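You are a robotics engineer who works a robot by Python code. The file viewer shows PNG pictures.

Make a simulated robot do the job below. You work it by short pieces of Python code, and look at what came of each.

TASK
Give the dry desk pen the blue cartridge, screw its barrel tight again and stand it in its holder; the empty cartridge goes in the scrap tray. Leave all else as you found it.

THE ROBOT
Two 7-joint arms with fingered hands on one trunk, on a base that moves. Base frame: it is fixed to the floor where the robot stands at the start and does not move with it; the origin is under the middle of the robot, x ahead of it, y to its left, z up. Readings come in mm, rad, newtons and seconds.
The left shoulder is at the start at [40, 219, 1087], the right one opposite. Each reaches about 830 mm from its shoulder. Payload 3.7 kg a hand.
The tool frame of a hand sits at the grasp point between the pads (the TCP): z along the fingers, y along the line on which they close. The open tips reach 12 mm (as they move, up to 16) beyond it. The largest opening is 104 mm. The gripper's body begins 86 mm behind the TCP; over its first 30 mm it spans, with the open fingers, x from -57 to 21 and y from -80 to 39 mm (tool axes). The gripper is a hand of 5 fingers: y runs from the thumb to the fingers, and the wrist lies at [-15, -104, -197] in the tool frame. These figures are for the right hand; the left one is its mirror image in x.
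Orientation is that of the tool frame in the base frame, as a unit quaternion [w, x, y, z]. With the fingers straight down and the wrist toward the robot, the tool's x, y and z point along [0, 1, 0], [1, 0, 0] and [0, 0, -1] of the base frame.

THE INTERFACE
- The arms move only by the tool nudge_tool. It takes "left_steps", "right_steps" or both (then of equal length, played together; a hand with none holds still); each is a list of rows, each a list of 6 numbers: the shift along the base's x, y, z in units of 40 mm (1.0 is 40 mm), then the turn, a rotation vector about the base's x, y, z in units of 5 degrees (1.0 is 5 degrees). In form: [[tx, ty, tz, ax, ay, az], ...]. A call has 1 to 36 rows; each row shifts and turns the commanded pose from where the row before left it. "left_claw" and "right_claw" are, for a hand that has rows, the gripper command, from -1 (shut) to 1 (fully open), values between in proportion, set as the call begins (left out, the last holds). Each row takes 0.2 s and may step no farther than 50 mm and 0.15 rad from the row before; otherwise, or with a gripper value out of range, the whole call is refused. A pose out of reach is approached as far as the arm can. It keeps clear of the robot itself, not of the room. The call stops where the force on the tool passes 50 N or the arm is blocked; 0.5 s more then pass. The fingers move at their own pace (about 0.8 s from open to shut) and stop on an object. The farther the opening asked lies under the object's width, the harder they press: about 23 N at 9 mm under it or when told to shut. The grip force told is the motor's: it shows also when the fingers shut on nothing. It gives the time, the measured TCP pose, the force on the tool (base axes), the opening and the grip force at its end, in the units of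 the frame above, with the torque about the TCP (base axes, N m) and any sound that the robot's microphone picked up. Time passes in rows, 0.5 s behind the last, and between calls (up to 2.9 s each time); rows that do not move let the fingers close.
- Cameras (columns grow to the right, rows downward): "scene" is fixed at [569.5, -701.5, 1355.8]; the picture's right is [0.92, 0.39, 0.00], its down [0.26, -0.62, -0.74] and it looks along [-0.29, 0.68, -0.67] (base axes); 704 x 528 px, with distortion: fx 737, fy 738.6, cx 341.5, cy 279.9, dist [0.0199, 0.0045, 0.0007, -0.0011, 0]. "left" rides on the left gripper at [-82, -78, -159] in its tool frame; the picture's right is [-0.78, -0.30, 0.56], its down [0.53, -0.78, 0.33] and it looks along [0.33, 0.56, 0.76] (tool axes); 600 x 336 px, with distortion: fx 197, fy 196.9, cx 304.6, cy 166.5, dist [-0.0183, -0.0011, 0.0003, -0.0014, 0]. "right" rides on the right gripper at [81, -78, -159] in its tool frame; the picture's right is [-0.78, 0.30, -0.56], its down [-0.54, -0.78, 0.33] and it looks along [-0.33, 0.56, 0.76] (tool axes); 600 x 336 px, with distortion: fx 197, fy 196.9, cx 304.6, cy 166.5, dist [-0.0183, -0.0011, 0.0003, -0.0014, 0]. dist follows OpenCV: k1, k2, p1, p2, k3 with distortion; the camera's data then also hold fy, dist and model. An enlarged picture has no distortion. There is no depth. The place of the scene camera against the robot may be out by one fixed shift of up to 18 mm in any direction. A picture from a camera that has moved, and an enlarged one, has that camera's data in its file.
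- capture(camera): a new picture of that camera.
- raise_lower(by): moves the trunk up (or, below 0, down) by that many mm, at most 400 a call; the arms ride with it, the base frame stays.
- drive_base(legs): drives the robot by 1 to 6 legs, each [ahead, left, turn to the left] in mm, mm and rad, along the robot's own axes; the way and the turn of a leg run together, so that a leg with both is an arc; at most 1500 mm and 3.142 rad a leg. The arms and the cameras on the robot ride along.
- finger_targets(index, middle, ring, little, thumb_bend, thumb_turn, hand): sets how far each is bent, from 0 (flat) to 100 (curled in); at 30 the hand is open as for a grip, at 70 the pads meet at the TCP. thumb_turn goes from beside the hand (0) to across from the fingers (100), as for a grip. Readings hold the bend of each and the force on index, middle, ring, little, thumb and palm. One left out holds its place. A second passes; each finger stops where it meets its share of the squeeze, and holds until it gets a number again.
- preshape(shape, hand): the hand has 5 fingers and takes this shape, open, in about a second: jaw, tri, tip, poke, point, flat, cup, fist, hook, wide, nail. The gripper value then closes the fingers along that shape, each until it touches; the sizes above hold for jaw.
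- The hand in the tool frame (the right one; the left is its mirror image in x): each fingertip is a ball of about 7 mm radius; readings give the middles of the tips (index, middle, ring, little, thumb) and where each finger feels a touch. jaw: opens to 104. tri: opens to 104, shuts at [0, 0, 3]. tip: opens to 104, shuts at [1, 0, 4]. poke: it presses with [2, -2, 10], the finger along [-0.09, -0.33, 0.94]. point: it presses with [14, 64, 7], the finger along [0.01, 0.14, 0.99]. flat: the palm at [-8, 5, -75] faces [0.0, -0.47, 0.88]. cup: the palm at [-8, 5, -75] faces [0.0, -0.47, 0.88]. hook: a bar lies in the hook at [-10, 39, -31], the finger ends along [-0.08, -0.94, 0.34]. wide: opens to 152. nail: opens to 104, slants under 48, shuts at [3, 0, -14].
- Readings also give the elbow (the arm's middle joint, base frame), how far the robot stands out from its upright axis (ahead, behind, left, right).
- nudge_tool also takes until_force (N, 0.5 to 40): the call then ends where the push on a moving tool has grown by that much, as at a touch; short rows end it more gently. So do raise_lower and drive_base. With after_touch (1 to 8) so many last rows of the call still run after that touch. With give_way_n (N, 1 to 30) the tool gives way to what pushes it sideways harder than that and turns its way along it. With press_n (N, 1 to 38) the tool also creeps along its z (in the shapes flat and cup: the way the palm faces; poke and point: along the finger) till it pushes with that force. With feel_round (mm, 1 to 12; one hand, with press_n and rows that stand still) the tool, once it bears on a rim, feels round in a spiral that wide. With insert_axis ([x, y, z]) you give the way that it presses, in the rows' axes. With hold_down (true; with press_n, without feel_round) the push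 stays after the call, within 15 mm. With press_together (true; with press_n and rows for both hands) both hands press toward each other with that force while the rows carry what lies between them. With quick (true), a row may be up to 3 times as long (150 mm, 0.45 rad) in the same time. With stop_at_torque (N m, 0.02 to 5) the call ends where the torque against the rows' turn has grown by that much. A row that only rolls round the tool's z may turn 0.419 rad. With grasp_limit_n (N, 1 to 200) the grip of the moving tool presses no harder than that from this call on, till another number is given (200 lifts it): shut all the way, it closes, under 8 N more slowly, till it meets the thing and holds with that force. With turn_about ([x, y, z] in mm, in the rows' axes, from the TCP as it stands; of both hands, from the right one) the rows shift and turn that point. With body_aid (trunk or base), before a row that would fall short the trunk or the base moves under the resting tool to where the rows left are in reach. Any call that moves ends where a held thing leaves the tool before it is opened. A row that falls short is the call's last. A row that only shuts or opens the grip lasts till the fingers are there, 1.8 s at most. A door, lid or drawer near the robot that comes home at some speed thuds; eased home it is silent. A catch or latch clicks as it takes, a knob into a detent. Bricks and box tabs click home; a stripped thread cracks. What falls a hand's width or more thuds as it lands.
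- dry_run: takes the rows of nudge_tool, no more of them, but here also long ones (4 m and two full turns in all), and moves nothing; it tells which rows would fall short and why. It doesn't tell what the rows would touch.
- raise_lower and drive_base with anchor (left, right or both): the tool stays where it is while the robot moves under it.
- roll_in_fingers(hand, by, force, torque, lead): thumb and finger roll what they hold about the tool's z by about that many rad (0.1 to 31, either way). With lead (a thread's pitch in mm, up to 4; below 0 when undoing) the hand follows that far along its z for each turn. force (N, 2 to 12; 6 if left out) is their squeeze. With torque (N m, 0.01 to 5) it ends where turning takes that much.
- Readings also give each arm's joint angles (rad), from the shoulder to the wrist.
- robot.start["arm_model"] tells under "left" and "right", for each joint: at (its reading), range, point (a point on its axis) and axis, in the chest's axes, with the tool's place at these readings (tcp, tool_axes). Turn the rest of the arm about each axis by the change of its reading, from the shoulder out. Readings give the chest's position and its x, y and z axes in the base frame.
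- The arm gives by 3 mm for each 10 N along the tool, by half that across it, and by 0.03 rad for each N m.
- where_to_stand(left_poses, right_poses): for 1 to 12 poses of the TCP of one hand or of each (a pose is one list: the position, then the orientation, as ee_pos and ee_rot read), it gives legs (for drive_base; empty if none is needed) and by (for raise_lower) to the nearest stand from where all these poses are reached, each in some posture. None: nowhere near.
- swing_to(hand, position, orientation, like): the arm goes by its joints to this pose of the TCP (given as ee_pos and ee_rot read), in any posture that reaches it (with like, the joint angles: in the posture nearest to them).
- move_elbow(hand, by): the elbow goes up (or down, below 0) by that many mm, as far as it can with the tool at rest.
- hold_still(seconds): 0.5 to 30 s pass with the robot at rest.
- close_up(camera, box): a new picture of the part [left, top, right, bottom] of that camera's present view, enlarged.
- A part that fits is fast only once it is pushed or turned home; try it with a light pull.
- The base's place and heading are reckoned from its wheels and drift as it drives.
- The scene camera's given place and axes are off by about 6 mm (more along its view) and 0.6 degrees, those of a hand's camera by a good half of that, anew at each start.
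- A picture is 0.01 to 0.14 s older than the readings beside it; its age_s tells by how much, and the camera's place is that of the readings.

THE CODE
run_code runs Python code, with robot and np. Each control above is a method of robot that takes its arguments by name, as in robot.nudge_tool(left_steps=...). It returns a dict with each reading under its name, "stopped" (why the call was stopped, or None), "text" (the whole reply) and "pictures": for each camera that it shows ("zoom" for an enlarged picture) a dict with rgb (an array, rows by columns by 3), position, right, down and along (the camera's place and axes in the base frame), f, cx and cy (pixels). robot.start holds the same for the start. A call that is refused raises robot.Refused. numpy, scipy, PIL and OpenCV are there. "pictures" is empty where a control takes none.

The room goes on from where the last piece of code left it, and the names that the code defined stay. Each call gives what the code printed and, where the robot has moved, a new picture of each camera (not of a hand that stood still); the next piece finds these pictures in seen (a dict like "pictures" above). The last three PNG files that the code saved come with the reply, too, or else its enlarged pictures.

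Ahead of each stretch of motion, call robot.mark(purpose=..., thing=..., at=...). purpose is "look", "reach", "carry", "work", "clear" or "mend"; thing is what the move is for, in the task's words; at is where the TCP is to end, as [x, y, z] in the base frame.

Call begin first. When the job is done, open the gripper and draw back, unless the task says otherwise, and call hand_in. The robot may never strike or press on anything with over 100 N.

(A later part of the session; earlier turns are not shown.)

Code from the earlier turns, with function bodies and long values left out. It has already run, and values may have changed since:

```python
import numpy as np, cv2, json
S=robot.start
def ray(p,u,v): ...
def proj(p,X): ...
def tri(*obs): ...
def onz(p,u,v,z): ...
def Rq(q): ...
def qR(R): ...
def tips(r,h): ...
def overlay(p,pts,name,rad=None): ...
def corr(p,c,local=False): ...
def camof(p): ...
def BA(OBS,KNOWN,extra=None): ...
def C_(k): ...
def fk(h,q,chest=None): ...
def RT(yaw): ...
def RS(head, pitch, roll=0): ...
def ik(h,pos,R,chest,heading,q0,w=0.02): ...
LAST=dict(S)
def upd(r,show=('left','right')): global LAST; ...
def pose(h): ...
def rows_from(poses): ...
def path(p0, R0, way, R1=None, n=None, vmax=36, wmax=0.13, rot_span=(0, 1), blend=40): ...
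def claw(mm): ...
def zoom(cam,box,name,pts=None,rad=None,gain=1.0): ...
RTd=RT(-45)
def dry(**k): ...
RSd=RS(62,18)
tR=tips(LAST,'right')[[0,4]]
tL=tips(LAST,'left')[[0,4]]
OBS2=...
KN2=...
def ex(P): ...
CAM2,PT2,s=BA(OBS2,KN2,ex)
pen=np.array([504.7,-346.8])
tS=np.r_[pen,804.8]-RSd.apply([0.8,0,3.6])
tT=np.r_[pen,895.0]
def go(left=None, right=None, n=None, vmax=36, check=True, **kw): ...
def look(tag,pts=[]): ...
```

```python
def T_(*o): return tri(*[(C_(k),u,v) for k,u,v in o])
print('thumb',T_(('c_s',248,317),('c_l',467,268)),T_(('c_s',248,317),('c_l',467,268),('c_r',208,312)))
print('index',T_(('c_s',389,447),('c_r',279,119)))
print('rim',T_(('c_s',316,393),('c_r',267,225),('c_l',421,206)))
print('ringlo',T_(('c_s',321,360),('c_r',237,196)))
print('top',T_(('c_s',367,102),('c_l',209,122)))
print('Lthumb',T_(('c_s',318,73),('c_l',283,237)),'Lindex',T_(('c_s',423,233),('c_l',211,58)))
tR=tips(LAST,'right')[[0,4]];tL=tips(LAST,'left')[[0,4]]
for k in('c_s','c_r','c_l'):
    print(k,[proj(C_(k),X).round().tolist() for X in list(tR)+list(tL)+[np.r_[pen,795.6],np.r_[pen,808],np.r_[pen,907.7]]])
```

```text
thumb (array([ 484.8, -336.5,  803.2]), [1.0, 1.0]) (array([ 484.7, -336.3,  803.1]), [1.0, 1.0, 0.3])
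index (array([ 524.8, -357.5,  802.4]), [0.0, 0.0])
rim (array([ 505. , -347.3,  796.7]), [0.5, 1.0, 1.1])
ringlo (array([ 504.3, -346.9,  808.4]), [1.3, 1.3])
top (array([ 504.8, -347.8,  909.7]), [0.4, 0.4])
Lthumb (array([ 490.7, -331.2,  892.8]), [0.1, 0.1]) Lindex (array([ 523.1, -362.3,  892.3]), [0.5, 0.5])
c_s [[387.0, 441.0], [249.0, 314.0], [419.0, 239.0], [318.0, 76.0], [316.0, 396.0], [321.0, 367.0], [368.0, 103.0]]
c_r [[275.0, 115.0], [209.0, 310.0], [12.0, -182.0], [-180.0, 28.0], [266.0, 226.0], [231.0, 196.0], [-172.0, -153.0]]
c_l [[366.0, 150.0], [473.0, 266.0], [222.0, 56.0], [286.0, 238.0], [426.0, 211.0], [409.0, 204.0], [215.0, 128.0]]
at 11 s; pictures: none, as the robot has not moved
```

```python
def step(h,d,rv=(0,0,0),n=1,still=0):
    return [[d[0]/40/n,d[1]/40/n,d[2]/40/n,rv[0]/5/n,rv[1]/5/n,rv[2]/5/n]]*n+[[0.]*6]*still
r=upd(robot.nudge_tool(left_steps=step('l',[-2,-.4,0]),right_steps=step('r',[0.2,0.1,1.9]),left_claw=claw(22),right_claw=claw(24)))
r=upd(robot.nudge_tool(right_steps=[[0.]*6]*3,right_claw=-1))
print(r['text'])
look('d')
zoom('right',[275,175,335,225],'d_r',gain=1.6)
zoom('left',[295,180,385,240],'d_l',gain=1.6)
zoom('scene',[420,455,490,528],'d_s',gain=1.6)
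```

```text
left t 11.9 pos [504.3, -347.5, 892.8] F [0.0, 1.0, -0.2] T [0.02, 0.01, 0.02] gap 24.7 grip 9.1 ff [0.2, 0.0, 0.0, 0.1, 0.4, 0.1]
right t 11.9 pos [504.4, -348.8, 806.7] F [0.2, 0.3, 0.0] T [0.0, -0.01, 0.03] gap 28.4 grip 7.1 ff [0.0, 0.0, 0.1, 0.0, 0.0, 0.1]
STOPPED: stopped in row 1 (left hand): the held thing left the tool; the commanded pose is now the measured one
left t 12.6 pos [504.3, -347.5, 892.9] F [-0.5, 0.5, 0.0] T [0.01, -0.02, 0.0] gap 21.6 grip 0.2 ff [0.2, 0.0, 0.0, 0.0, 0.0, 0.1]
right t 12.6 pos [504.2, -348.6, 806.5] F [-0.9, 0.5, 1.1] T [0.01, 0.0, -0.01] gap 8.0 grip 0.0 ff [0.3, 0.1, 0.0, 0.0, 0.8, 0.1]
time_s: 12.6
left_ee_pos: [504.3, -347.5, 892.9]
left_ee_rot: [0.002, 0.924, 0.383, -0.001]
left_contact_force: [-0.5, 0.5, 0.0]
left_mean force: [-0.06, 0.42, -0.14]
left_torque: [0.01, -0.02, 0.0]
left_finger_gap: 21.6
left_finger_force: 0.2
left_shape: tip
left_bend: [61.0, 93.0, 95.0, 96.0, 62.0, 100.0]
left_finger forces: [0.2, 0.0, 0.0, 0.0, 0.0, 0.1]
left_fingertips: [[-1.1, 18.1, 4.3], [8.6, -3.9, -47.0], [24.9, -7.1, -55.8], [36.8, -7.7, -62.5], [-0.6, -19.0, 2.5]]
left_joint angles: [1.587, -0.166, -1.569, 1.342, -2.019, 1.1, -2.304]
left_elbow: [403.2, 31.1, 1092.8]
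right_ee_pos: [504.2, -348.6, 806.5]
right_ee_rot: [-0.303, 0.693, 0.417, 0.503]
right_contact_force: [-0.9, 0.5, 1.1]
right_mean force: [-0.32, -0.59, -0.34]
right_torque: [0.01, 0.0, -0.01]
right_finger_gap: 8.0
right_finger_force: 0.0
right_shape: tip
right_bend: [65.0, 93.0, 95.0, 96.0, 67.0, 100.0]
right_finger forces: [0.3, 0.1, 0.0, 0.0, 0.8, 0.1]
right_fingertips: [[1.8, 12.3, 4.8], [-8.8, -4.4, -47.2], [-25.2, -7.0, -55.9], [-37.2, -7.8, -62.0], [0.1, -12.4, 3.1]]
right_touch: [[1.2, 5.2, 3.4], -, -, -, [-0.1, -4.4, 3.2]]
right_joint angles: [0.531, 1.347, -1.285, 2.046, 2.023, 0.466, 0.503]
right_elbow: [140.9, -636.4, 1013.4]
right joints allow a turn about the tool's z of: [0.349, -5.585]
trunk travel left (down, up): [-324.0, 148.0]
robot x, y, heading: [48.6, -118.2, -0.005]
stands out: [513.0, 387.0, 278.0, 596.0]
chest position: [53.1, -116.9, 1086.7]
chest axes: [[1.0, -0.0016, -0.0013], [0.0016, 1.0, 0.0026], [0.0013, -0.0026, 1.0]]
stopped in row 1 (left hand): the held thing left the tool; the commanded pose is now the measured one
R tips [[517.5, -349.8, 806.7], [494.6, -340.2, 805.6]] mid [ 506.1 -345.   806.2] L tips [[516.3, -361.1, 888.7], [490.4, -334.5, 890.3]] mid [ 503.4 -347.8  889.5]
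at 13 s; pictures: scene, right, left, d_r.png, d_l.png, d_s.png
```

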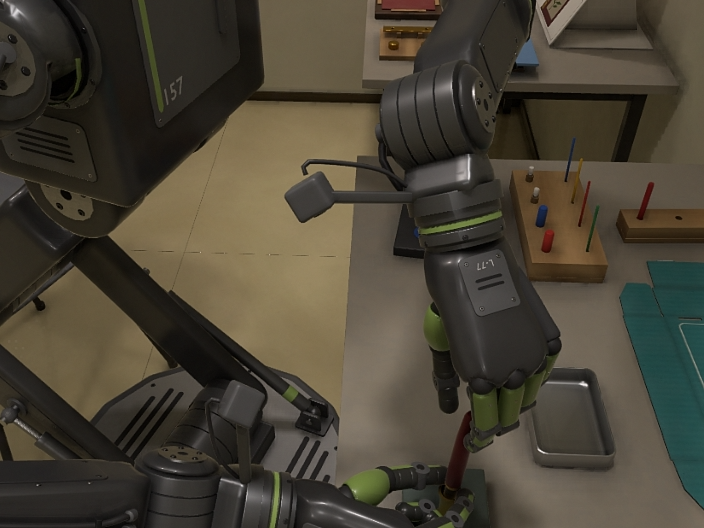

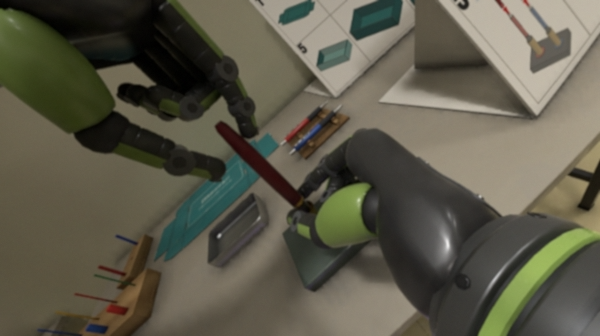

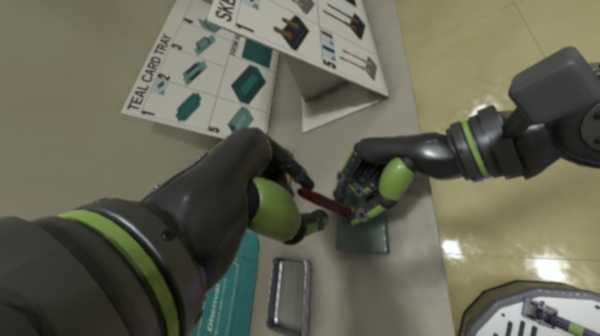

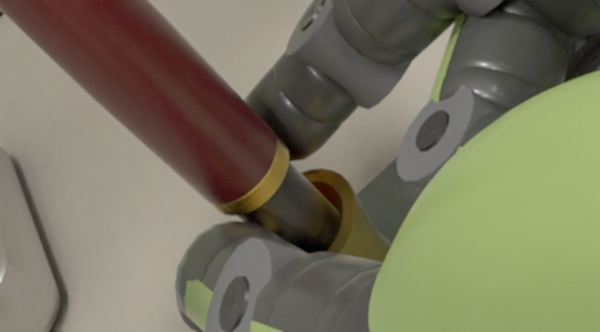

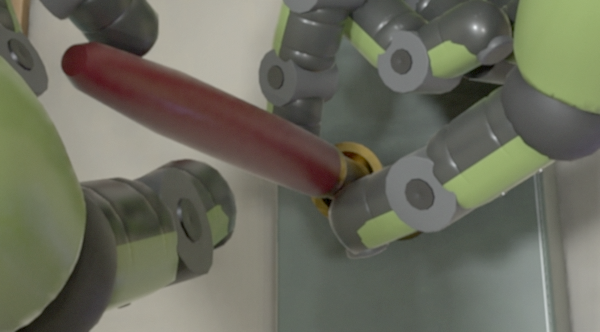

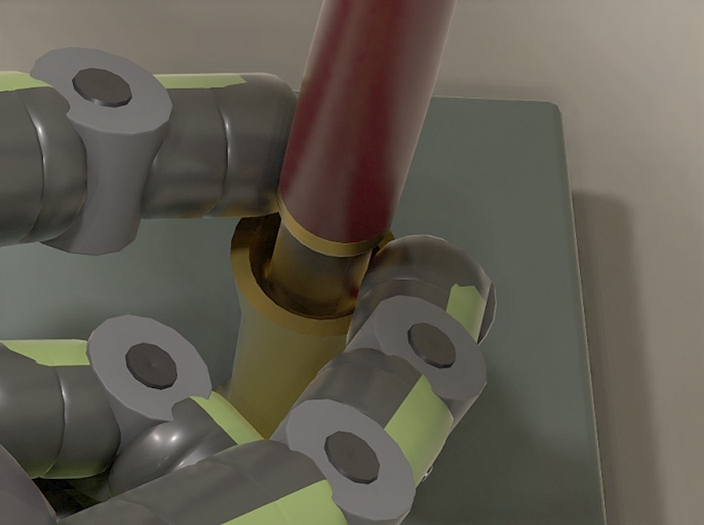

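```python
zoom('scene',[400,380,520,528],'d_s2',gain=1.6)
zoom('right',[190,95,320,230],'d_r2',gain=1.6)
print(T_(('d_s',324,222),('d_r',258,181)))
```

```text
(array([ 505.2, -347.9,  808.1]), [1.1, 1.1])
at 13 s; pictures: d_s2.png, d_r2.png
```

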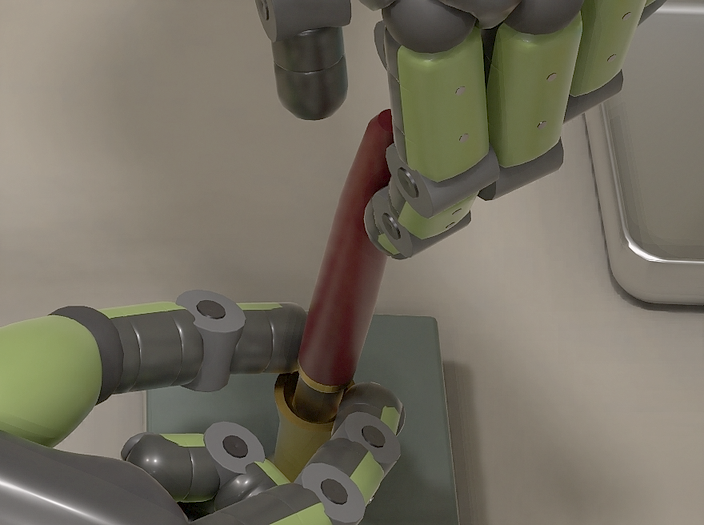

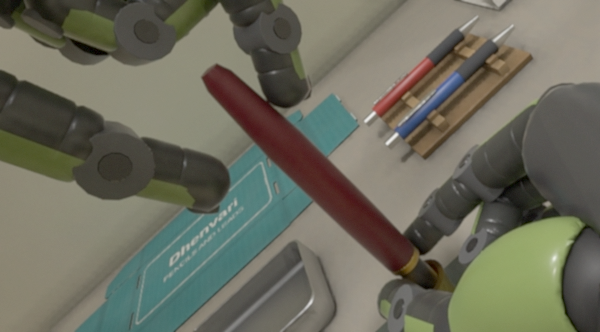

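```python
print('top now',T_(('d_s2',391,121),('d_r2',211,72)))
robot.mark(purpose='work',thing='desk pen barrel',at=[504.8,-347,893])
r=upd(robot.nudge_tool(left_steps=step('l',[1.0,0.5,0],still=3),left_claw=-1,grasp_limit_n=6))
r=upd(robot.nudge_tool(right_steps=[[0.]*6]*3,right_claw=-1,grasp_limit_n=200))
def det(r,hs=('left','right')):
    for h in hs:
        print(h,'meanF',r.get(h+'_mean force'),'tips',np.array(r[h+'_fingertips'])[[0,4]].tolist(),'touch',r.get(h+'_touch'),'rot',r[h+'_ee_rot'])
det(r);look('e')
zoom('right',[190,95,330,235],'e_r',gain=1.6)
zoom('left',[275,165,385,240],'e_l',gain=1.6)
zoom('scene',[400,380,520,528],'e_s',gain=1.6)
```

```text
top now (array([ 510.3, -349. ,  907.6]), [0.4, 0.4])
left t 13.9 pos [503.5, -346.9, 894.6] F [0.0, -0.1, 0.2] T [0.02, -0.02, -0.02] gap 0.0 grip 6.2 ff [0.0, 0.0, 0.0, 0.1, 0.0, 0.1]
right t 13.9 pos [504.6, -348.3, 806.5] F [1.0, 1.5, -0.3] T [0.03, 0.02, 0.01] gap 4.8 grip 23.1 ff [6.1, 0.0, 0.1, 0.0, 2.6, 0.0]
left t 15.0 pos [503.6, -346.8, 894.7] F [0.3, 0.2, -0.3] T [0.01, 0.02, -0.03] gap 0.0 grip 6.0 ff [0.0, 0.0, 0.1, 0.1, 0.0, 0.0]
right t 15.0 pos [504.9, -349.8, 805.9] F [0.1, 2.4, -0.5] T [0.02, 0.05, -0.01] gap 3.5 grip 22.9 ff [6.8, 0.0, 0.0, 0.0, 3.9, 0.0]
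left meanF [0.23, -0.06, 0.31] tips [[-2.3, 4.0, 4.3], [1.2, -7.3, 3.8]] touch None rot [0.002, 0.923, 0.384, -0.001]
right meanF [1.32, 1.62, -0.13] tips [[3.1, -0.5, 1.2], [-4.9, 1.8, -1.9]] touch [[4.1, 8.8, -19.0], None, None, None, [-1.0, -2.6, -20.7]] rot [-0.303, 0.693, 0.417, 0.503]
R tips [[505.4, -347.7, 808.5], [504.9, -353.6, 801.8]] mid [ 505.2 -350.6  805.2] L tips [[504.8, -351.3, 890.4], [499.3, -340.8, 890.9]] mid [ 502.  -346.   890.6]
at 15 s; pictures: scene, right, left, e_r.png, e_l.png, e_s.png
```

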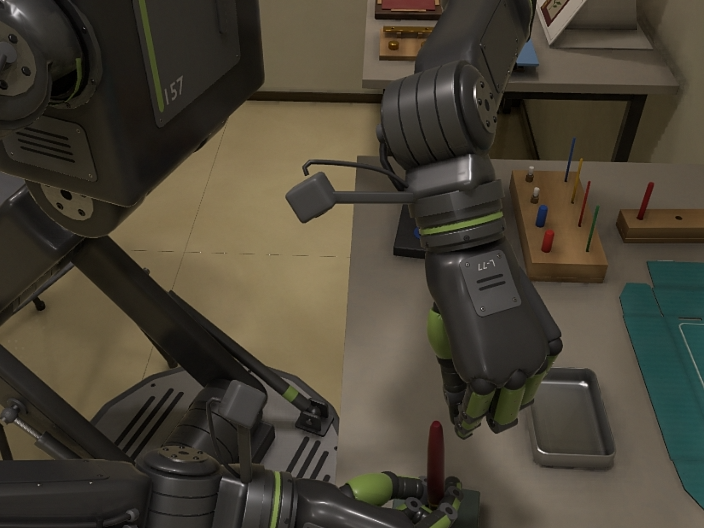

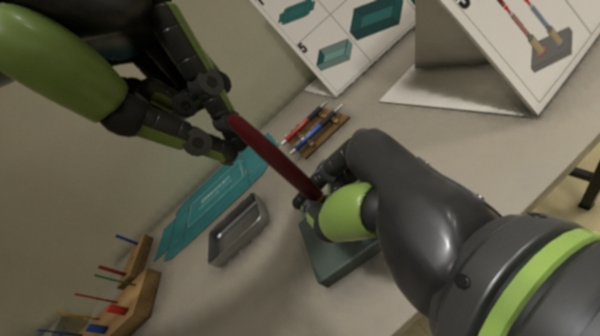

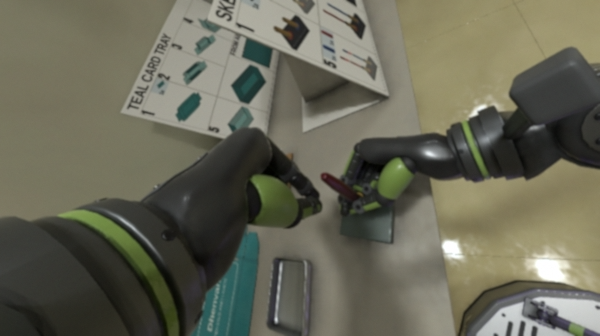

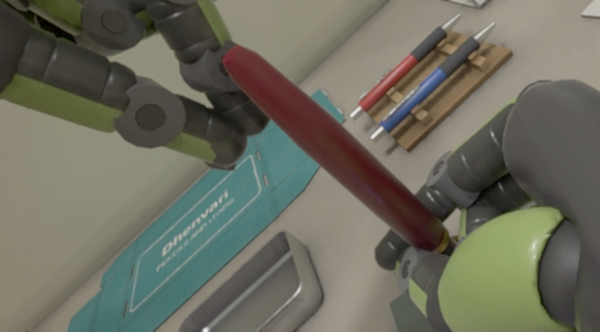

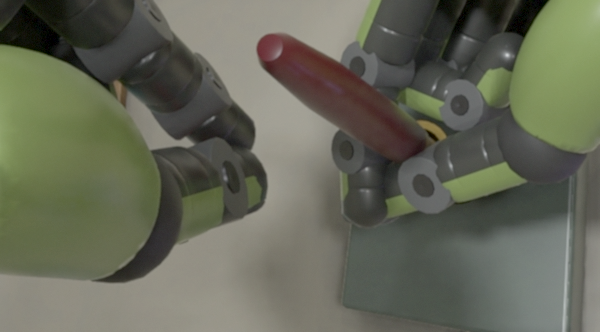

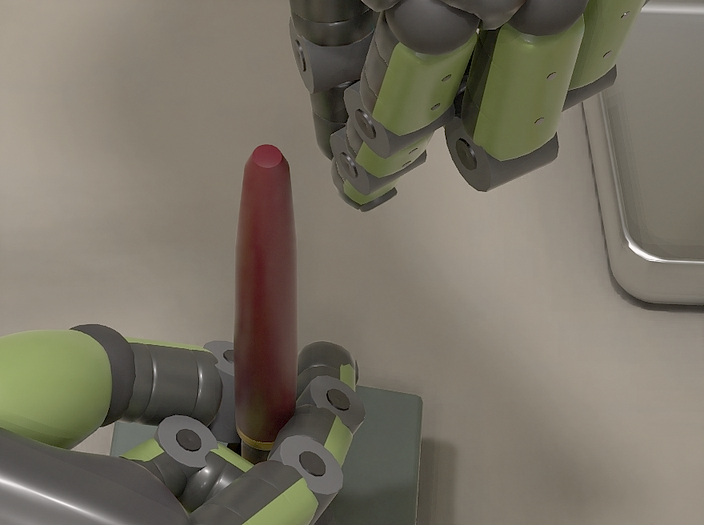

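```python
print(r['text'])
print('top',T_(('e_s',267,156),('e_l',270,47),('e_r',229,53)))
print('ring',T_(('e_s',262,428),('e_r',441,243)))
print('slab c1',T_(('e_s',422,395),('e_l',343,305)), PT2['c1'])
zoom('right',[280,160,400,300],'e_r2',gain=1.8)
zoom('left',[330,160,410,250],'e_l2',gain=1.8)
zoom('scene',[385,460,495,528],'e_s2',gain=1.8)
```

```text
time_s: 15.0
left_ee_pos: [503.6, -346.8, 894.7]
left_ee_rot: [0.002, 0.923, 0.384, -0.001]
left_contact_force: [0.3, 0.2, -0.3]
left_mean force: [0.23, -0.06, 0.31]
left_torque: [0.01, 0.02, -0.03]
left_finger_gap: 0.0
left_finger_force: 6.0
left_shape: tip
left_bend: [68.0, 97.0, 98.0, 99.0, 70.0, 100.0]
left_finger forces: [0.0, 0.0, 0.1, 0.1, 0.0, 0.0]
left_fingertips: [[-2.3, 4.0, 4.3], [8.5, -2.4, -53.3], [25.2, -6.2, -60.3], [37.2, -7.9, -65.5], [1.2, -7.3, 3.8]]
left_joint angles: [1.587, -0.166, -1.569, 1.339, -2.019, 1.098, -2.306]
left_elbow: [403.2, 31.1, 1092.8]
right_ee_pos: [504.9, -349.8, 805.9]
right_ee_rot: [-0.303, 0.693, 0.417, 0.503]
right_contact_force: [0.1, 2.4, -0.5]
right_mean force: [1.32, 1.62, -0.13]
right_torque: [0.02, 0.05, -0.01]
right_finger_gap: 3.5
right_finger_force: 22.9
right_shape: tip
right_bend: [73.0, 100.0, 100.0, 100.0, 72.0, 100.0]
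right_finger forces: [6.8, 0.0, 0.0, 0.0, 3.9, 0.0]
right_fingertips: [[3.1, -0.5, 1.2], [-9.4, -3.2, -59.5], [-24.6, -4.2, -65.1], [-37.6, -4.9, -69.9], [-4.9, 1.8, -1.9]]
right_touch: [[4.1, 8.8, -19.0], -, -, -, [-1.0, -2.6, -20.7]]
right_joint angles: [0.531, 1.346, -1.285, 2.046, 2.025, 0.466, 0.501]
right_elbow: [141.0, -638.4, 1011.3]
right joints allow a turn about the tool's z of: [0.349, -5.585]
trunk travel left (down, up): [-324.0, 148.0]
robot x, y, heading: [48.6, -118.2, -0.005]
stands out: [514.0, 387.0, 279.0, 595.0]
chest position: [53.3, -116.7, 1086.7]
chest axes: [[1.0, -0.0016, -0.0015], [0.0017, 1.0, 0.0024], [0.0014, -0.0024, 1.0]]
top (array([ 489.9, -369.8,  910.8]), [0.6, 1.2, 1.2])
ring (array([ 496.9, -369.1,  809.4]), [0.5, 0.5])
slab c1 (array([ 526.4, -313.1,  759.6]), [0.2, 0.2]) [ 523.614 -286.733  755.661]
at 18 s; pictures: e_r2.png, e_l2.png, e_s2.png
```

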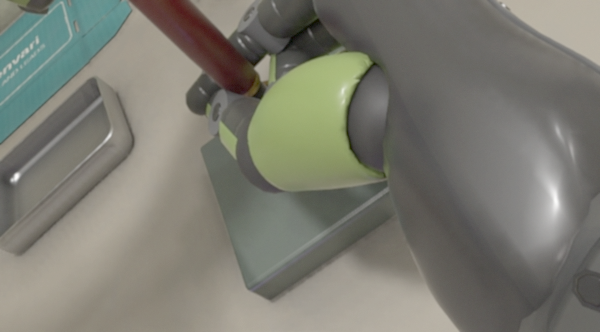

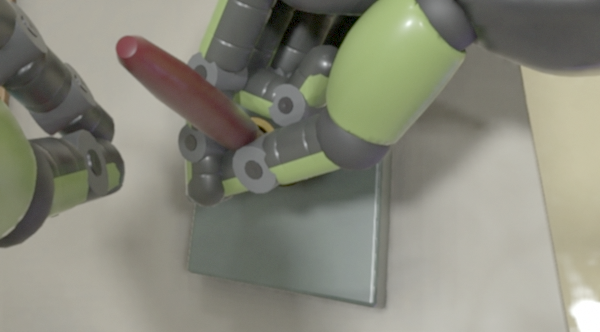

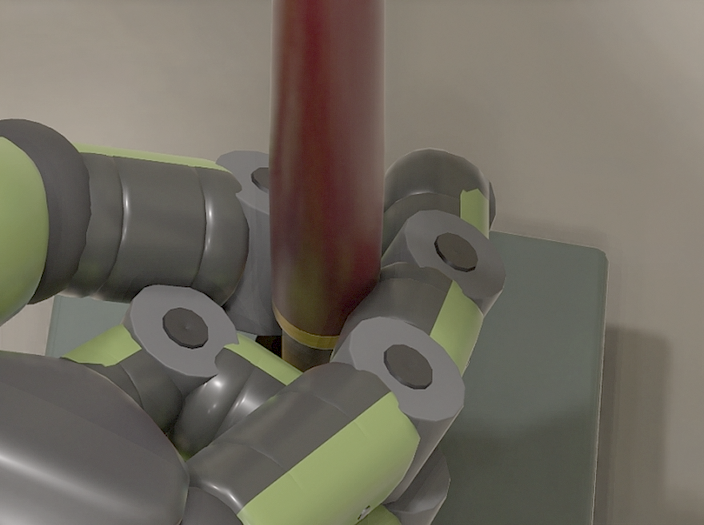

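```python
def rigid(c1,c2):
    a=PT2['c2'][:2]-PT2['c1'][:2];b=c2[:2]-c1[:2]
    th=np.arctan2(b[1],b[0])-np.arctan2(a[1],a[0]);th=(th+np.pi)%(2*np.pi)-np.pi
    M=np.array([[np.cos(th),-np.sin(th)],[np.sin(th),np.cos(th)]])
    return (c1[:2]+c2[:2])/2+M@(PT2['rim'][:2]-(PT2['c1'][:2]+PT2['c2'][:2])/2),np.degrees(th),np.linalg.norm(b)
for z in(755.7,758):
    c1=onz(C_('e_l2'),189,271,z);c2=onz(C_('e_l2'),374,304,z);print(c1,c2,rigid(c1,c2))
    c1=onz(C_('e_s2'),606,250,z);print(c1, onz(C_('z_s4'),579,102,z))
    c2=onz(C_('e_r2'),201,148,z);c4=onz(C_('e_r2'),249,290,z);print(c2,c4)
```

```text
[ 528.2 -312.9  755.7] [ 454.8 -329.1  755.7] (array([ 501.619, -369.842]), np.float64(-7.763970224859413), np.float64(75.16648189186458))
[ 526.3 -311.4  755.7] [ 523.7 -286.5  755.7]
[ 526.8 -310.5  755.7] [ 451.8 -327.1  755.7]
[ 527.2 -313.1  758. ] [ 454.3 -329.2  758. ] (array([ 500.876, -369.991]), np.float64(-7.7562105535732035), np.float64(74.65668087987842))
[ 526.4 -312.9  758. ] [ 523.8 -288.1  758. ]
[ 524.9 -312.   758. ] [ 450.9 -328.3  758. ]
at 18 s; pictures: none, as the robot has not moved
```

```python
pen=np.array([500.4,-369.4])
tS=np.r_[pen,805.6]-RSd.apply([0.9,0,4.5]); tT=np.r_[pen,895.0]
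robot.mark(purpose='mend',thing='desk pen section and barrel',at=[float(v) for v in tS])
z6=[0.]*6
rr=[z6]*2+rows_from(path(*pose('right'),[tS],RSd,n=4))
rl=[z6]*2+rows_from(path(*pose('left'),[tT],RTd,n=4))
print(dry(left_steps=rl,right_steps=rr))
r=upd(robot.nudge_tool(left_steps=rl,right_steps=rr,left_claw=claw(40),right_claw=claw(28)))
det(r);look('f')
zoom('right',[190,95,330,235],'f_r',gain=1.6)
zoom('left',[275,165,395,245],'f_l',gain=1.6)
zoom('scene',[385,400,505,528],'f_s',gain=1.6)
```

```text
['every row is in reach']
left t 20.6 pos [501.6, -367.4, 893.8] F [0.2, 0.1, -0.1] T [-0.01, -0.03, 0.0] gap 39.8 grip 0.1 ff [0.0, 0.0, 0.0, 0.0, 0.0, 0.0]
right t 20.6 pos [498.3, -373.4, 806.9] F [0.6, -0.5, -0.3] T [-0.01, -0.01, 0.02] gap 28.8 grip 0.0 ff [0.0, 0.1, 0.0, 0.0, 0.0, 0.1]
left meanF None tips [[-0.4, 26.5, 4.5], [-0.2, -27.1, 3.0]] touch None rot [0.002, 0.923, 0.384, -0.001]
right meanF None tips [[0.3, 19.6, 4.0], [-0.3, -21.3, 3.3]] touch None rot [-0.303, 0.693, 0.418, 0.503]
R tips [[517.5, -379.1, 806.0], [480.9, -360.8, 805.6]] mid [ 499.2 -369.9  805.8] L tips [[520.1, -386.4, 889.4], [482.2, -348.5, 890.7]] mid [ 501.2 -367.4  890.1]
at 21 s; pictures: scene, right, left, f_r.png, f_l.png, f_s.png
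```

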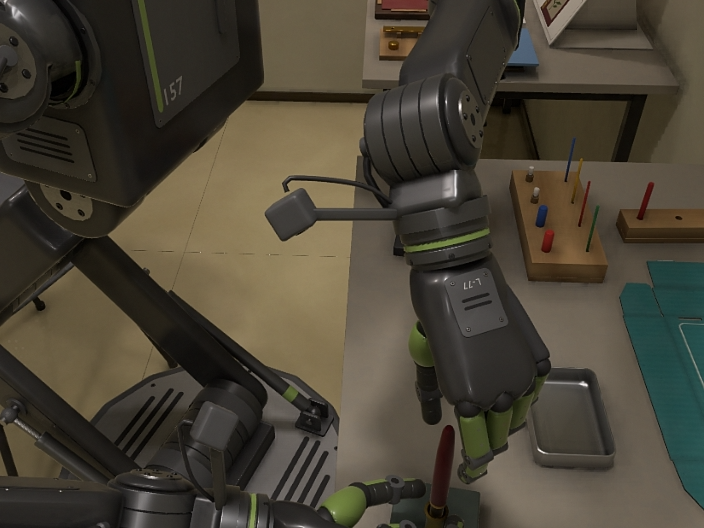

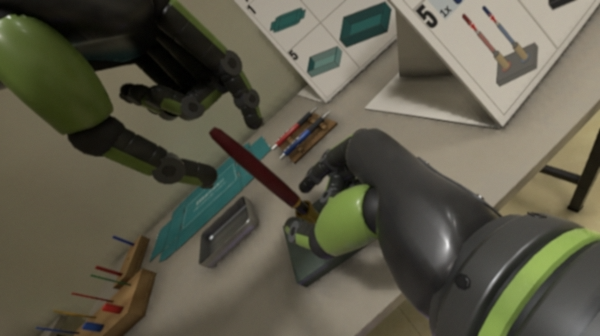

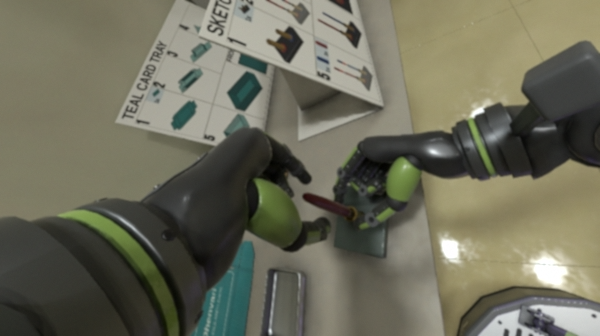

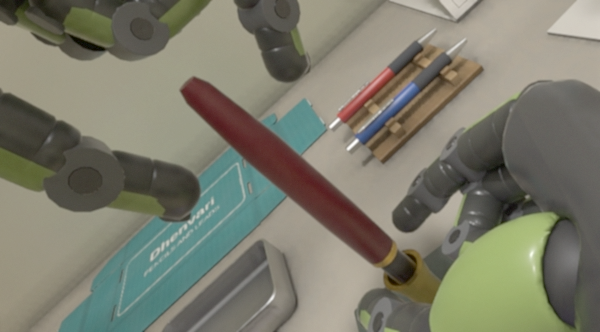

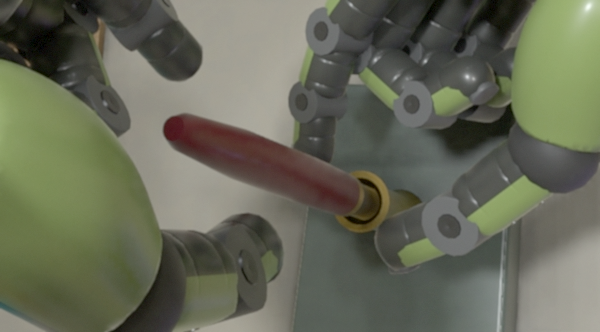

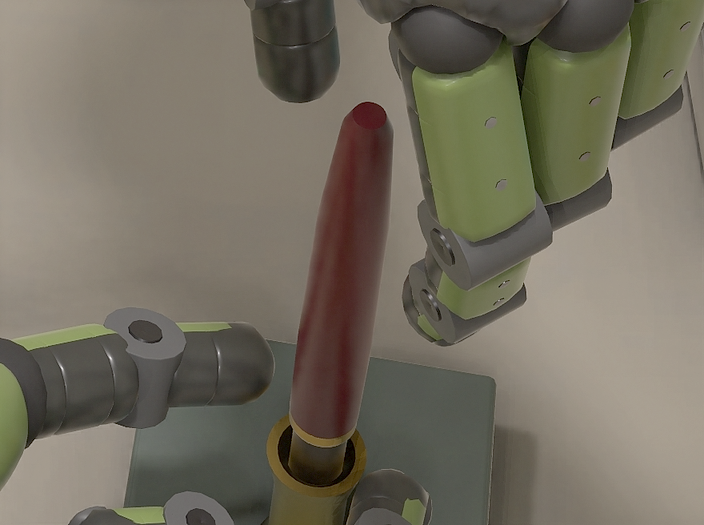

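```python
zoom('right',[275,175,335,245],'f_r2',gain=1.6)
print('top',T_(('f_s',369,115),('f_l',175,128),('f_r',188,85)))
print('rim',T_(('f_s',316,453),('f_l',361,201),('f_r',409,274)))
print('ringlo',T_(('f_s',322,418),('f_r',388,256)))
print('Rthumb',T_(('f_s',233,364),('f_l',401,247)),'Rindex',T_(('f_s',392,510),('f_r',411,213)))
print('Lthumb',T_(('f_s',298,61),('f_l',248,247),('f_r',176,193)),'Lindex',T_(('f_s',444,302),('f_l',176,54),('f_r',288,60)))
```

```text
top (array([ 499.6, -368.8,  908.4]), [0.4, 1.7, 1.5])
rim (array([ 499.8, -368.8,  793.9]), [1.4, 2.6, 2.5])
ringlo (array([ 499.3, -367.6,  806.7]), [0.6, 0.6])
Rthumb (array([ 479.7, -361.1,  806.2]), [1.1, 1.1]) Rindex (array([ 517.8, -380.6,  805.1]), [0.6, 0.6])
Lthumb (array([ 481.7, -349.1,  890.6]), [0.6, 2.0, 1.8]) Lindex (array([ 521. , -388.2,  890.4]), [0.5, 1.3, 1.1])
at 21 s; pictures: f_r2.png
```

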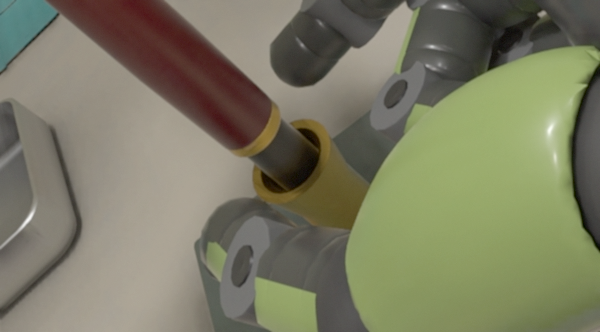

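```python
robot.mark(purpose='work',thing='desk pen section and barrel',at=[500,-369,894])
r=upd(robot.nudge_tool(left_steps=step('l',[-1.1,-0.5,0],still=4),right_steps=step('r',[0.3,0.5,-0.4],still=4),left_claw=-1,right_claw=-1,grasp_limit_n=5))
det(r);look('g')
zoom('right',[190,95,330,235],'g_r',gain=1.6)
zoom('right',[275,175,335,245],'g_r2',gain=1.6)
zoom('scene',[385,400,505,528],'g_s',gain=1.6)
```

```text
left t 22.1 pos [499.6, -369.3, 892.4] F [1.1, -1.0, 0.1] T [0.0, -0.01, -0.02] gap 2.8 grip 5.2 ff [3.4, 0.0, 0.1, 0.0, 3.3, 0.1]
right t 22.1 pos [498.9, -371.9, 807.1] F [-0.2, -0.2, 1.0] T [0.01, 0.04, 0.02] gap 5.9 grip 5.4 ff [4.5, 0.0, 0.0, 0.0, 4.3, 0.0]
left meanF [0.07, -0.11, 0.44] tips [[-1.1, 8.0, 5.0], [0.0, -14.2, 3.7]] touch [[-1.0, 2.6, 4.9], None, None, None, [0.6, -8.3, 4.5]] rot [0.002, 0.923, 0.384, -0.001]
right meanF [0.18, -0.25, -0.01] tips [[1.2, 9.5, 4.1], [-0.3, -13.2, 2.6]] touch [[0.5, 3.8, 4.4], None, None, None, [-0.7, -6.9, 4.0]] rot [-0.303, 0.693, 0.418, 0.503]
R tips [[509.3, -372.6, 807.0], [488.3, -363.6, 806.0]] mid [ 498.8 -368.1  806.5] L tips [[504.5, -375.7, 887.4], [489.5, -359.3, 888.7]] mid [ 497.  -367.5  888. ]
at 22 s; pictures: scene, right, left, g_r.png, g_r2.png, g_s.png
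```

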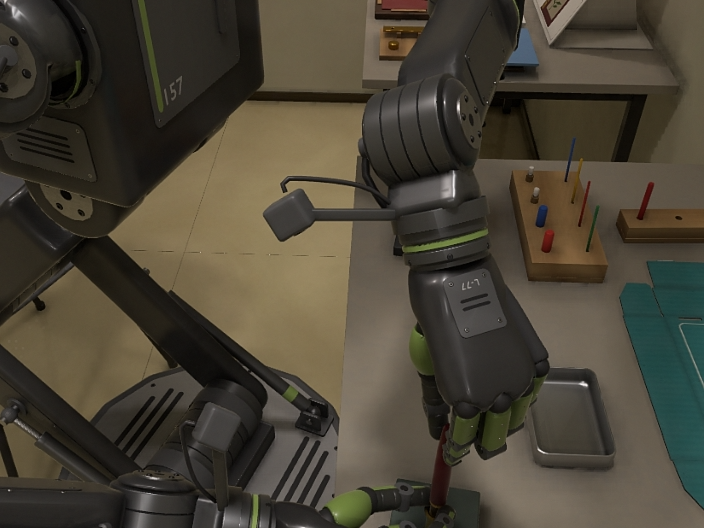

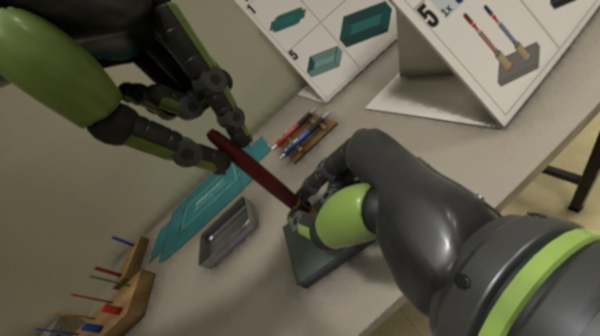

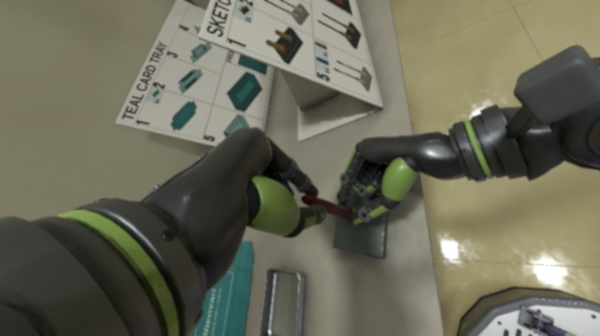

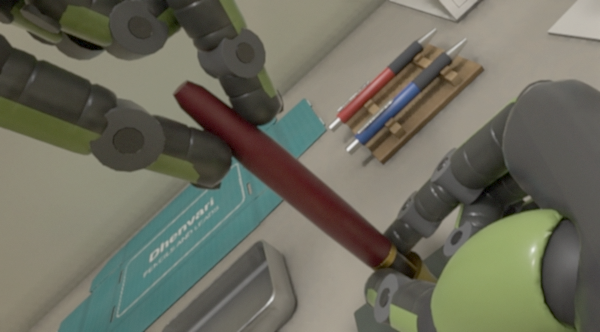

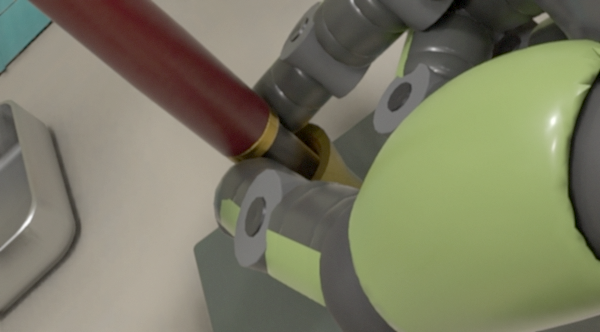

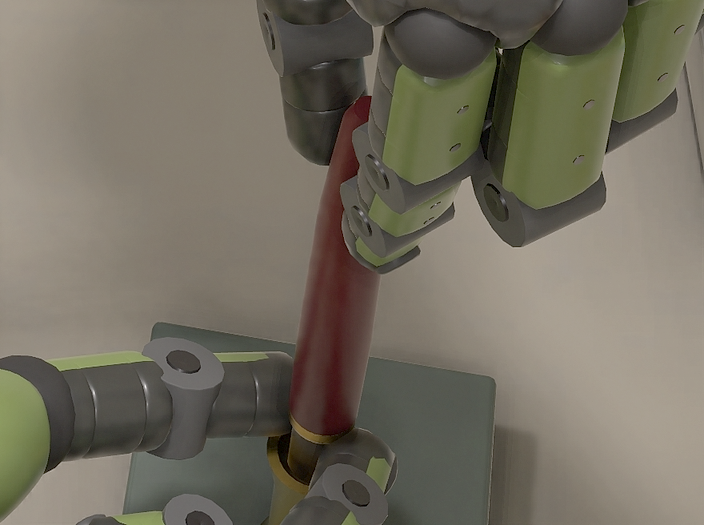

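```python
r=upd(robot.nudge_tool(right_steps=[z6]*3,right_claw=-1,grasp_limit_n=10))
det(r);look('h')
zoom('right',[275,175,335,245],'h_r2',gain=1.6)
```

```text
left t 23.4 pos [499.7, -369.3, 892.3] F [0.3, 0.5, 0.2] T [0.02, 0.01, -0.01] gap 2.3 grip 5.4 ff [6.0, 0.0, 0.0, 0.1, 6.4, 0.0]
right t 23.4 pos [498.8, -372.1, 807.0] F [0.5, -0.9, 0.3] T [-0.03, -0.02, 0.0] gap 6.0 grip 4.3 ff [7.2, 0.0, 0.1, 0.1, 6.6, 0.0]
left meanF [-0.33, 0.26, 0.58] tips [[-1.5, 9.0, 5.1], [-0.2, -12.6, 4.7]] touch [[-1.7, 3.9, 5.5], None, None, None, [-1.1, -7.3, 4.4]] rot [0.002, 0.923, 0.384, -0.001]
right meanF [0.52, -0.94, 0.04] tips [[0.9, 8.4, 4.7], [-0.4, -12.0, 3.5]] touch [[2.5, 3.4, 4.0], None, None, None, [1.4, -6.4, 4.0]] rot [-0.303, 0.693, 0.417, 0.503]
R tips [[508.4, -371.8, 806.4], [489.7, -363.7, 805.5]] mid [ 499.1 -367.7  806. ] L tips [[505.0, -376.7, 887.2], [490.6, -360.6, 887.6]] mid [ 497.8 -368.7  887.4]
at 23 s; pictures: scene, h_r2.png
```

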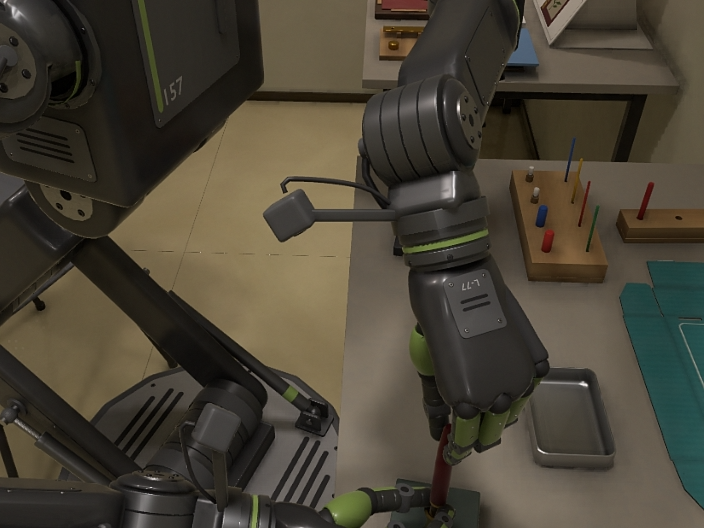

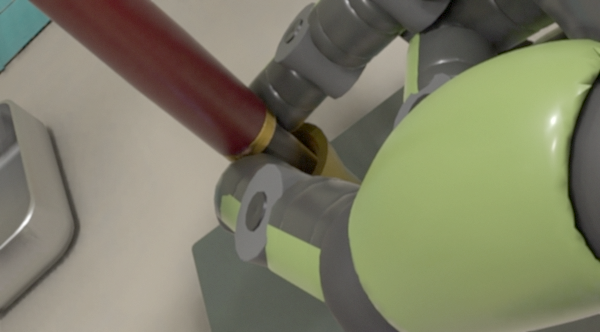

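```python
robot.mark(purpose='work',thing='unscrew the barrel',at=[499.7,-369.3,894])
r=upd(robot.roll_in_fingers(hand='left',by=-3.2,force=7,lead=-1.0))
print(r['text'])
zoom('right',[190,95,330,235],'i_r',gain=1.6)
zoom('right',[275,175,335,245],'i_r2',gain=1.6)
zoom('scene',[415,475,460,528],'i_s',gain=1.6)
```

```text
STOPPED: the wrist has no room to roll
left t 25.9 pos [499.7, -369.4, 892.3] F [0.2, -0.3, 0.3] T [0.01, -0.02, 0.0] gap 1.7 grip 7.3 ff [8.2, 0.1, 0.1, 0.0, 7.8, 0.1]
right t 25.9 pos [498.8, -372.0, 807.1] F [-0.2, -0.2, 0.2] T [0.03, -0.06, 0.01] gap 6.7 grip 4.7 ff [4.3, 0.0, 0.0, 0.0, 4.0, 0.0]
time_s: 25.9
left_ee_pos: [499.7, -369.4, 892.3]
left_ee_rot: [0.002, 0.923, 0.384, -0.001]
left_contact_force: [0.2, -0.3, 0.3]
left_mean force: [0.19, -0.19, 0.92]
left_torque: [0.01, -0.02, 0.0]
left_finger_gap: 1.7
left_finger_force: 7.3
left_shape: tip
left_bend: [67.0, 100.0, 100.0, 100.0, 68.0, 100.0]
left_finger forces: [8.2, 0.1, 0.1, 0.0, 7.8, 0.1]
left_fingertips: [[-0.7, 7.8, 5.0], [8.4, -1.8, -57.7], [25.3, -5.0, -64.6], [37.3, -4.2, -70.0], [0.3, -13.2, 2.9]]
left_touch: [[-1.0, 4.3, 5.2], -, -, -, [0.3, -7.0, 3.9]]
left_joint angles: [1.588, -0.239, -1.571, 1.258, -2.016, 1.093, -2.313]
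left_elbow: [395.0, 7.9, 1094.4]
right_ee_pos: [498.8, -372.0, 807.1]
right_ee_rot: [-0.303, 0.693, 0.418, 0.503]
right_contact_force: [-0.2, -0.2, 0.2]
right_mean force: [-0.01, -0.34, -0.06]
right_torque: [0.03, -0.06, 0.01]
right_finger_gap: 6.7
right_finger_force: 4.7
right_shape: tip
right_bend: [67.0, 99.0, 100.0, 100.0, 66.0, 100.0]
right_finger forces: [4.3, 0.0, 0.0, 0.0, 4.0, 0.0]
right_fingertips: [[1.3, 8.5, 4.0], [-7.9, -2.4, -57.2], [-24.8, -4.8, -63.8], [-37.1, -5.3, -68.8], [-0.1, -12.6, 3.7]]
right_touch: [[1.2, 3.6, 4.0], -, -, -, [0.7, -7.1, 4.0]]
right_joint angles: [0.497, 1.401, -1.267, 2.021, 1.864, 0.456, 0.681]
right_elbow: [131.8, -642.0, 1026.9]
trunk travel left (down, up): [-324.0, 148.0]
robot x, y, heading: [48.6, -118.2, -0.005]
stands out: [510.0, 388.0, 281.0, 599.0]
chest position: [53.0, -117.2, 1086.7]
chest axes: [[1.0, -0.0016, -0.0012], [0.0017, 1.0, 0.0028], [0.0012, -0.0029, 1.0]]
fingers rolled: 0.0
strokes: 0
stopped: the wrist has no room to roll
at 26 s; pictures: scene, i_r.png, i_r2.png, i_s.png
```

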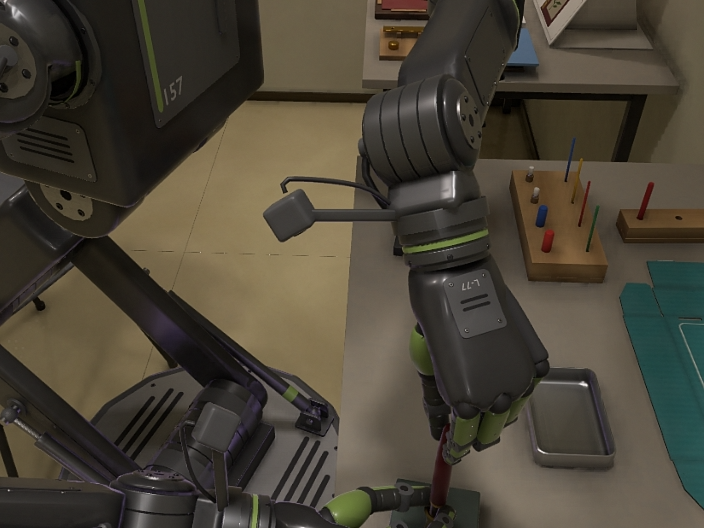

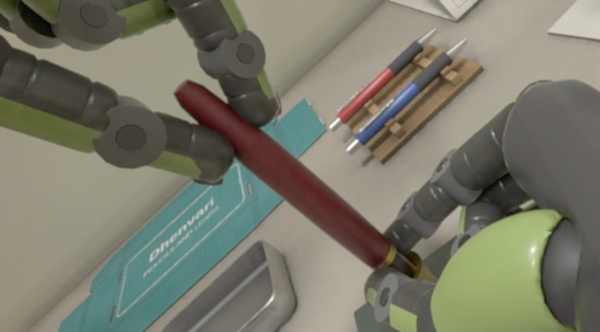

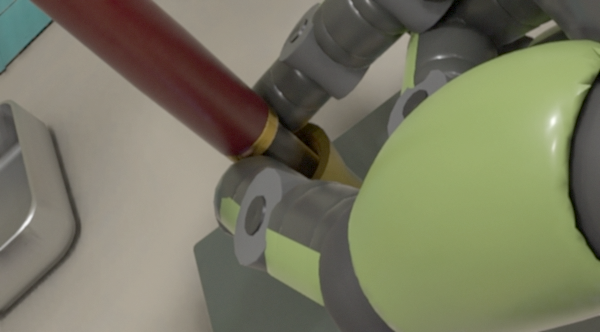

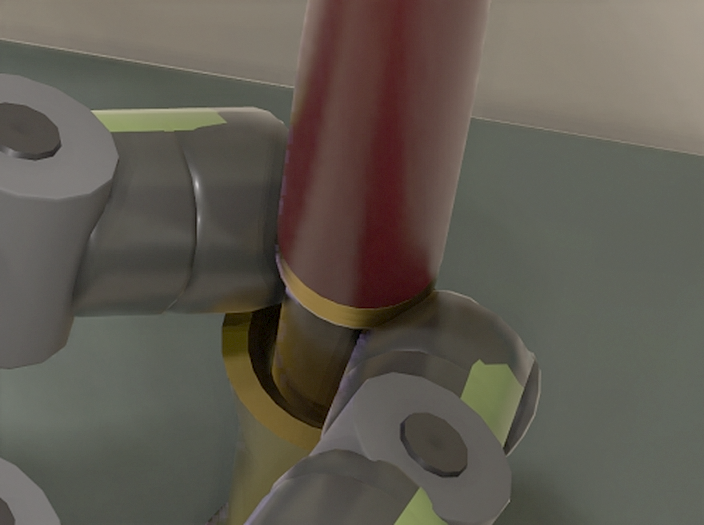

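```python
def yawrange(h,pos,chest,hd,q0,y0,step=10):
    out={}
    q,e,_=ik(h,pos,RT(y0),chest,hd,q0,w=0.01)
    if e>0.3: return None
    qq=q.copy();lo=hi=y0;out[y0]=q
    for sgn in(1,-1):
        q=qq.copy();y=y0
        while abs(y-y0)<170:
            q2,e,pts=ik(h,pos,RT(y+sgn*step),chest,hd,q,w=0.01)
            if e>0.3 or np.abs(q2-q).max()>0.7: break
            y+=sgn*step;q=q2;out[y]=q
        if sgn>0: hi=y
        else: lo=y
    return lo,hi,out
ql=np.array(LAST['left_joint angles']);qr=np.array(LAST['right_joint angles'])
P0=[500,-369,893]
for bx,by,hd,bz in((48,-118,0,1087),(48,-118,-0.35,1087),(48,-118,-0.6,1087),(80,-200,-0.35,1087),(80,-200,-0.6,1087),(100,-260,-0.3,1087),(100,-260,-0.5,1087),(80,-200,-0.45,1180),(80,-200,-0.45,1000)):
    c=np.array([bx+4,by,bz],float)
    o=yawrange('left',P0,c,hd,ql,-40)
    qS,eS,pS=ik('right',[499,-372,807],RSd,c,hd,qr)
    bl=[y for y in(0,15,30,45,60) if ik('left',[702,196,812],RT(y),c,hd,ql,w=.01)[1]<0.3]
    print((bx,by,hd,bz),'L yaw',o and o[:2],'| S',qS.round(2),round(eS,2),'elb',pS[3].round(),'| blue',bl)
print('R as top',yawrange('right',P0,np.array([52,-118,1087.]),0,np.array(S['right_joint angles']),0)[:2])
```

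```text
(48, -118, 0, 1087) L yaw (-70, -20) | S [ 0.49  1.39 -1.27  2.01  1.85  0.46  0.69] 0.0 elb [ 132. -644. 1025.] | blue [0, 15, 30, 45, 60]
(48, -118, -0.35, 1087) L yaw (-80, 40) | S [ 0.89  0.95 -1.47  1.79  2.02  0.17  0.48] 0.0 elb [  77. -621.  964.] | blue [0, 15, 30, 45, 60]
(48, -118, -0.6, 1087) L yaw (-80, 100) | S [ 0.9   0.61 -1.37  1.57  1.8  -0.07  0.59] 0.0 elb [  44. -578.  922.] | blue [0, 15, 30, 45, 60]
(80, -200, -0.35, 1087) L yaw (-80, 130) | S [ 0.96  0.88 -1.68  1.99  2.41  0.47  0.07] 0.0 elb [ 134. -696.  962.] | blue [0, 15, 30, 45, 60]
(80, -200, -0.6, 1087) L yaw (-90, 130) | S [ 1.14  0.57 -1.83  1.81  2.38  0.37  0.18] 0.0 elb [ 113. -670.  967.] | blue [0, 15, 30, 45, 60]
(100, -260, -0.3, 1087) L yaw (-80, 130) | S [ 0.86  0.82 -1.67  2.11  2.49  0.68 -0.12] 0.0 elb [ 180. -739.  937.] | blue [0, 15, 30, 45, 60]
(100, -260, -0.5, 1087) L yaw (-90, 130) | S [ 1.03  0.6  -1.8   1.98  2.54  0.6  -0.07] 0.0 elb [ 160. -724.  944.] | blue [0, 15, 30, 45, 60]
(80, -200, -0.45, 1180) L yaw (-90, 130) | S [ 0.68  0.65 -1.49  1.64  1.89  0.28  0.37] 0.0 elb [  99. -645.  978.] | blue [0, 15, 30, 45, 60]
(80, -200, -0.45, 1000) L yaw (-80, 130) | S [ 1.38  0.8  -1.89  2.11  2.73  0.51  0.01] 0.0 elb [ 139. -705.  951.] | blue [0, 15, 30, 45, 60]
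R as top (-80, 20)
at 26 s; pictures: none, as the robot has not moved
```

```python
robot.mark(purpose='mend',thing='stand from which the barrel can be turned',at=[499.7,-369.3,893])
r=upd(robot.nudge_tool(left_steps=[z6],right_steps=[z6],left_claw=claw(38),right_claw=claw(34)))
r=upd(robot.drive_base(legs=[[50,-73,-0.45]],anchor='both'))
print(r['text']);look('j')
```

```text
left t 27.4 pos [499.6, -369.3, 892.0] F [0.1, -0.3, -0.2] T [-0.01, 0.0, -0.04] gap 40.1 grip 0.0 ff [0.0, 0.0, 0.0, 0.1, 0.0, 0.0]
right t 27.4 pos [498.8, -371.8, 807.1] F [-1.4, -0.4, -0.2] T [-0.03, -0.01, 0.01] gap 35.9 grip 0.0 ff [0.0, 0.1, 0.0, 0.0, 0.1, 0.0]
left t 31.8 pos [502.0, -368.1, 893.3] F [-0.1, 0.3, -0.6] T [-0.02, 0.01, 0.02] gap 40.1 grip 0.0 ff [0.0, 0.1, 0.0, 0.0, 0.0, 0.0]
right t 31.8 pos [499.7, -371.3, 805.7] F [0.8, 0.3, 1.0] T [0.02, -0.03, -0.01] gap 35.8 grip 0.3 ff [0.0, 0.0, 0.0, 0.0, 0.0, 0.0]
time_s: 31.8
left_ee_pos: [502.0, -368.1, 893.3]
left_ee_rot: [0.002, 0.924, 0.381, 0.0]
left_contact_force: [-0.1, 0.3, -0.6]
left_torque: [-0.02, 0.01, 0.02]
left_finger_gap: 40.1
left_finger_force: 0.0
left_shape: tip
left_bend: [55.0, 93.0, 95.0, 96.0, 54.0, 100.0]
left_finger forces: [0.0, 0.1, 0.0, 0.0, 0.0, 0.0]
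left_fingertips: [[-0.1, 25.9, 4.0], [8.8, -3.9, -47.2], [25.1, -7.6, -55.3], [36.1, -8.5, -61.8], [-0.1, -27.0, 2.6]]
left_joint angles: [1.634, 0.55, -1.621, 2.073, -2.152, 1.306, -1.861]
left_elbow: [532.2, -2.6, 1102.6]
right_ee_pos: [499.7, -371.3, 805.7]
right_ee_rot: [-0.304, 0.693, 0.416, 0.504]
right_contact_force: [0.8, 0.3, 1.0]
right_torque: [0.02, -0.03, -0.01]
right_finger_gap: 35.8
right_finger_force: 0.3
right_shape: tip
right_bend: [56.0, 93.0, 95.0, 96.0, 56.0, 100.0]
right_finger forces: [0.0, 0.0, 0.0, 0.0, 0.0, 0.0]
right_fingertips: [[0.2, 23.4, 4.3], [-8.0, -3.9, -47.5], [-24.0, -7.2, -55.0], [-37.3, -7.8, -61.8], [0.2, -25.1, 2.4]]
right_joint angles: [0.944, 0.77, -1.616, 1.936, 2.534, 0.389, -0.091]
right_elbow: [113.0, -681.0, 945.2]
trunk travel left (down, up): [-324.0, 148.0]
robot x, y, heading: [87.6, -195.6, -0.45]
stands out: [499.0, 387.0, 428.0, 489.0]
chest position: [86.4, -197.9, 1085.7]
chest axes: [[0.9015, -0.4327, -0.0017], [0.4327, 0.9015, 0.0002], [0.0014, -0.0009, 1.0]]
R tips [[522.3, -378.6, 804.5], [478.6, -357.5, 805.2]] mid [ 500.5 -368.   804.9] L tips [[520.2, -386.6, 889.4], [482.9, -349.0, 890.6]] mid [ 501.5 -367.8  890. ]
at 32 s; pictures: scene, right, left
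```

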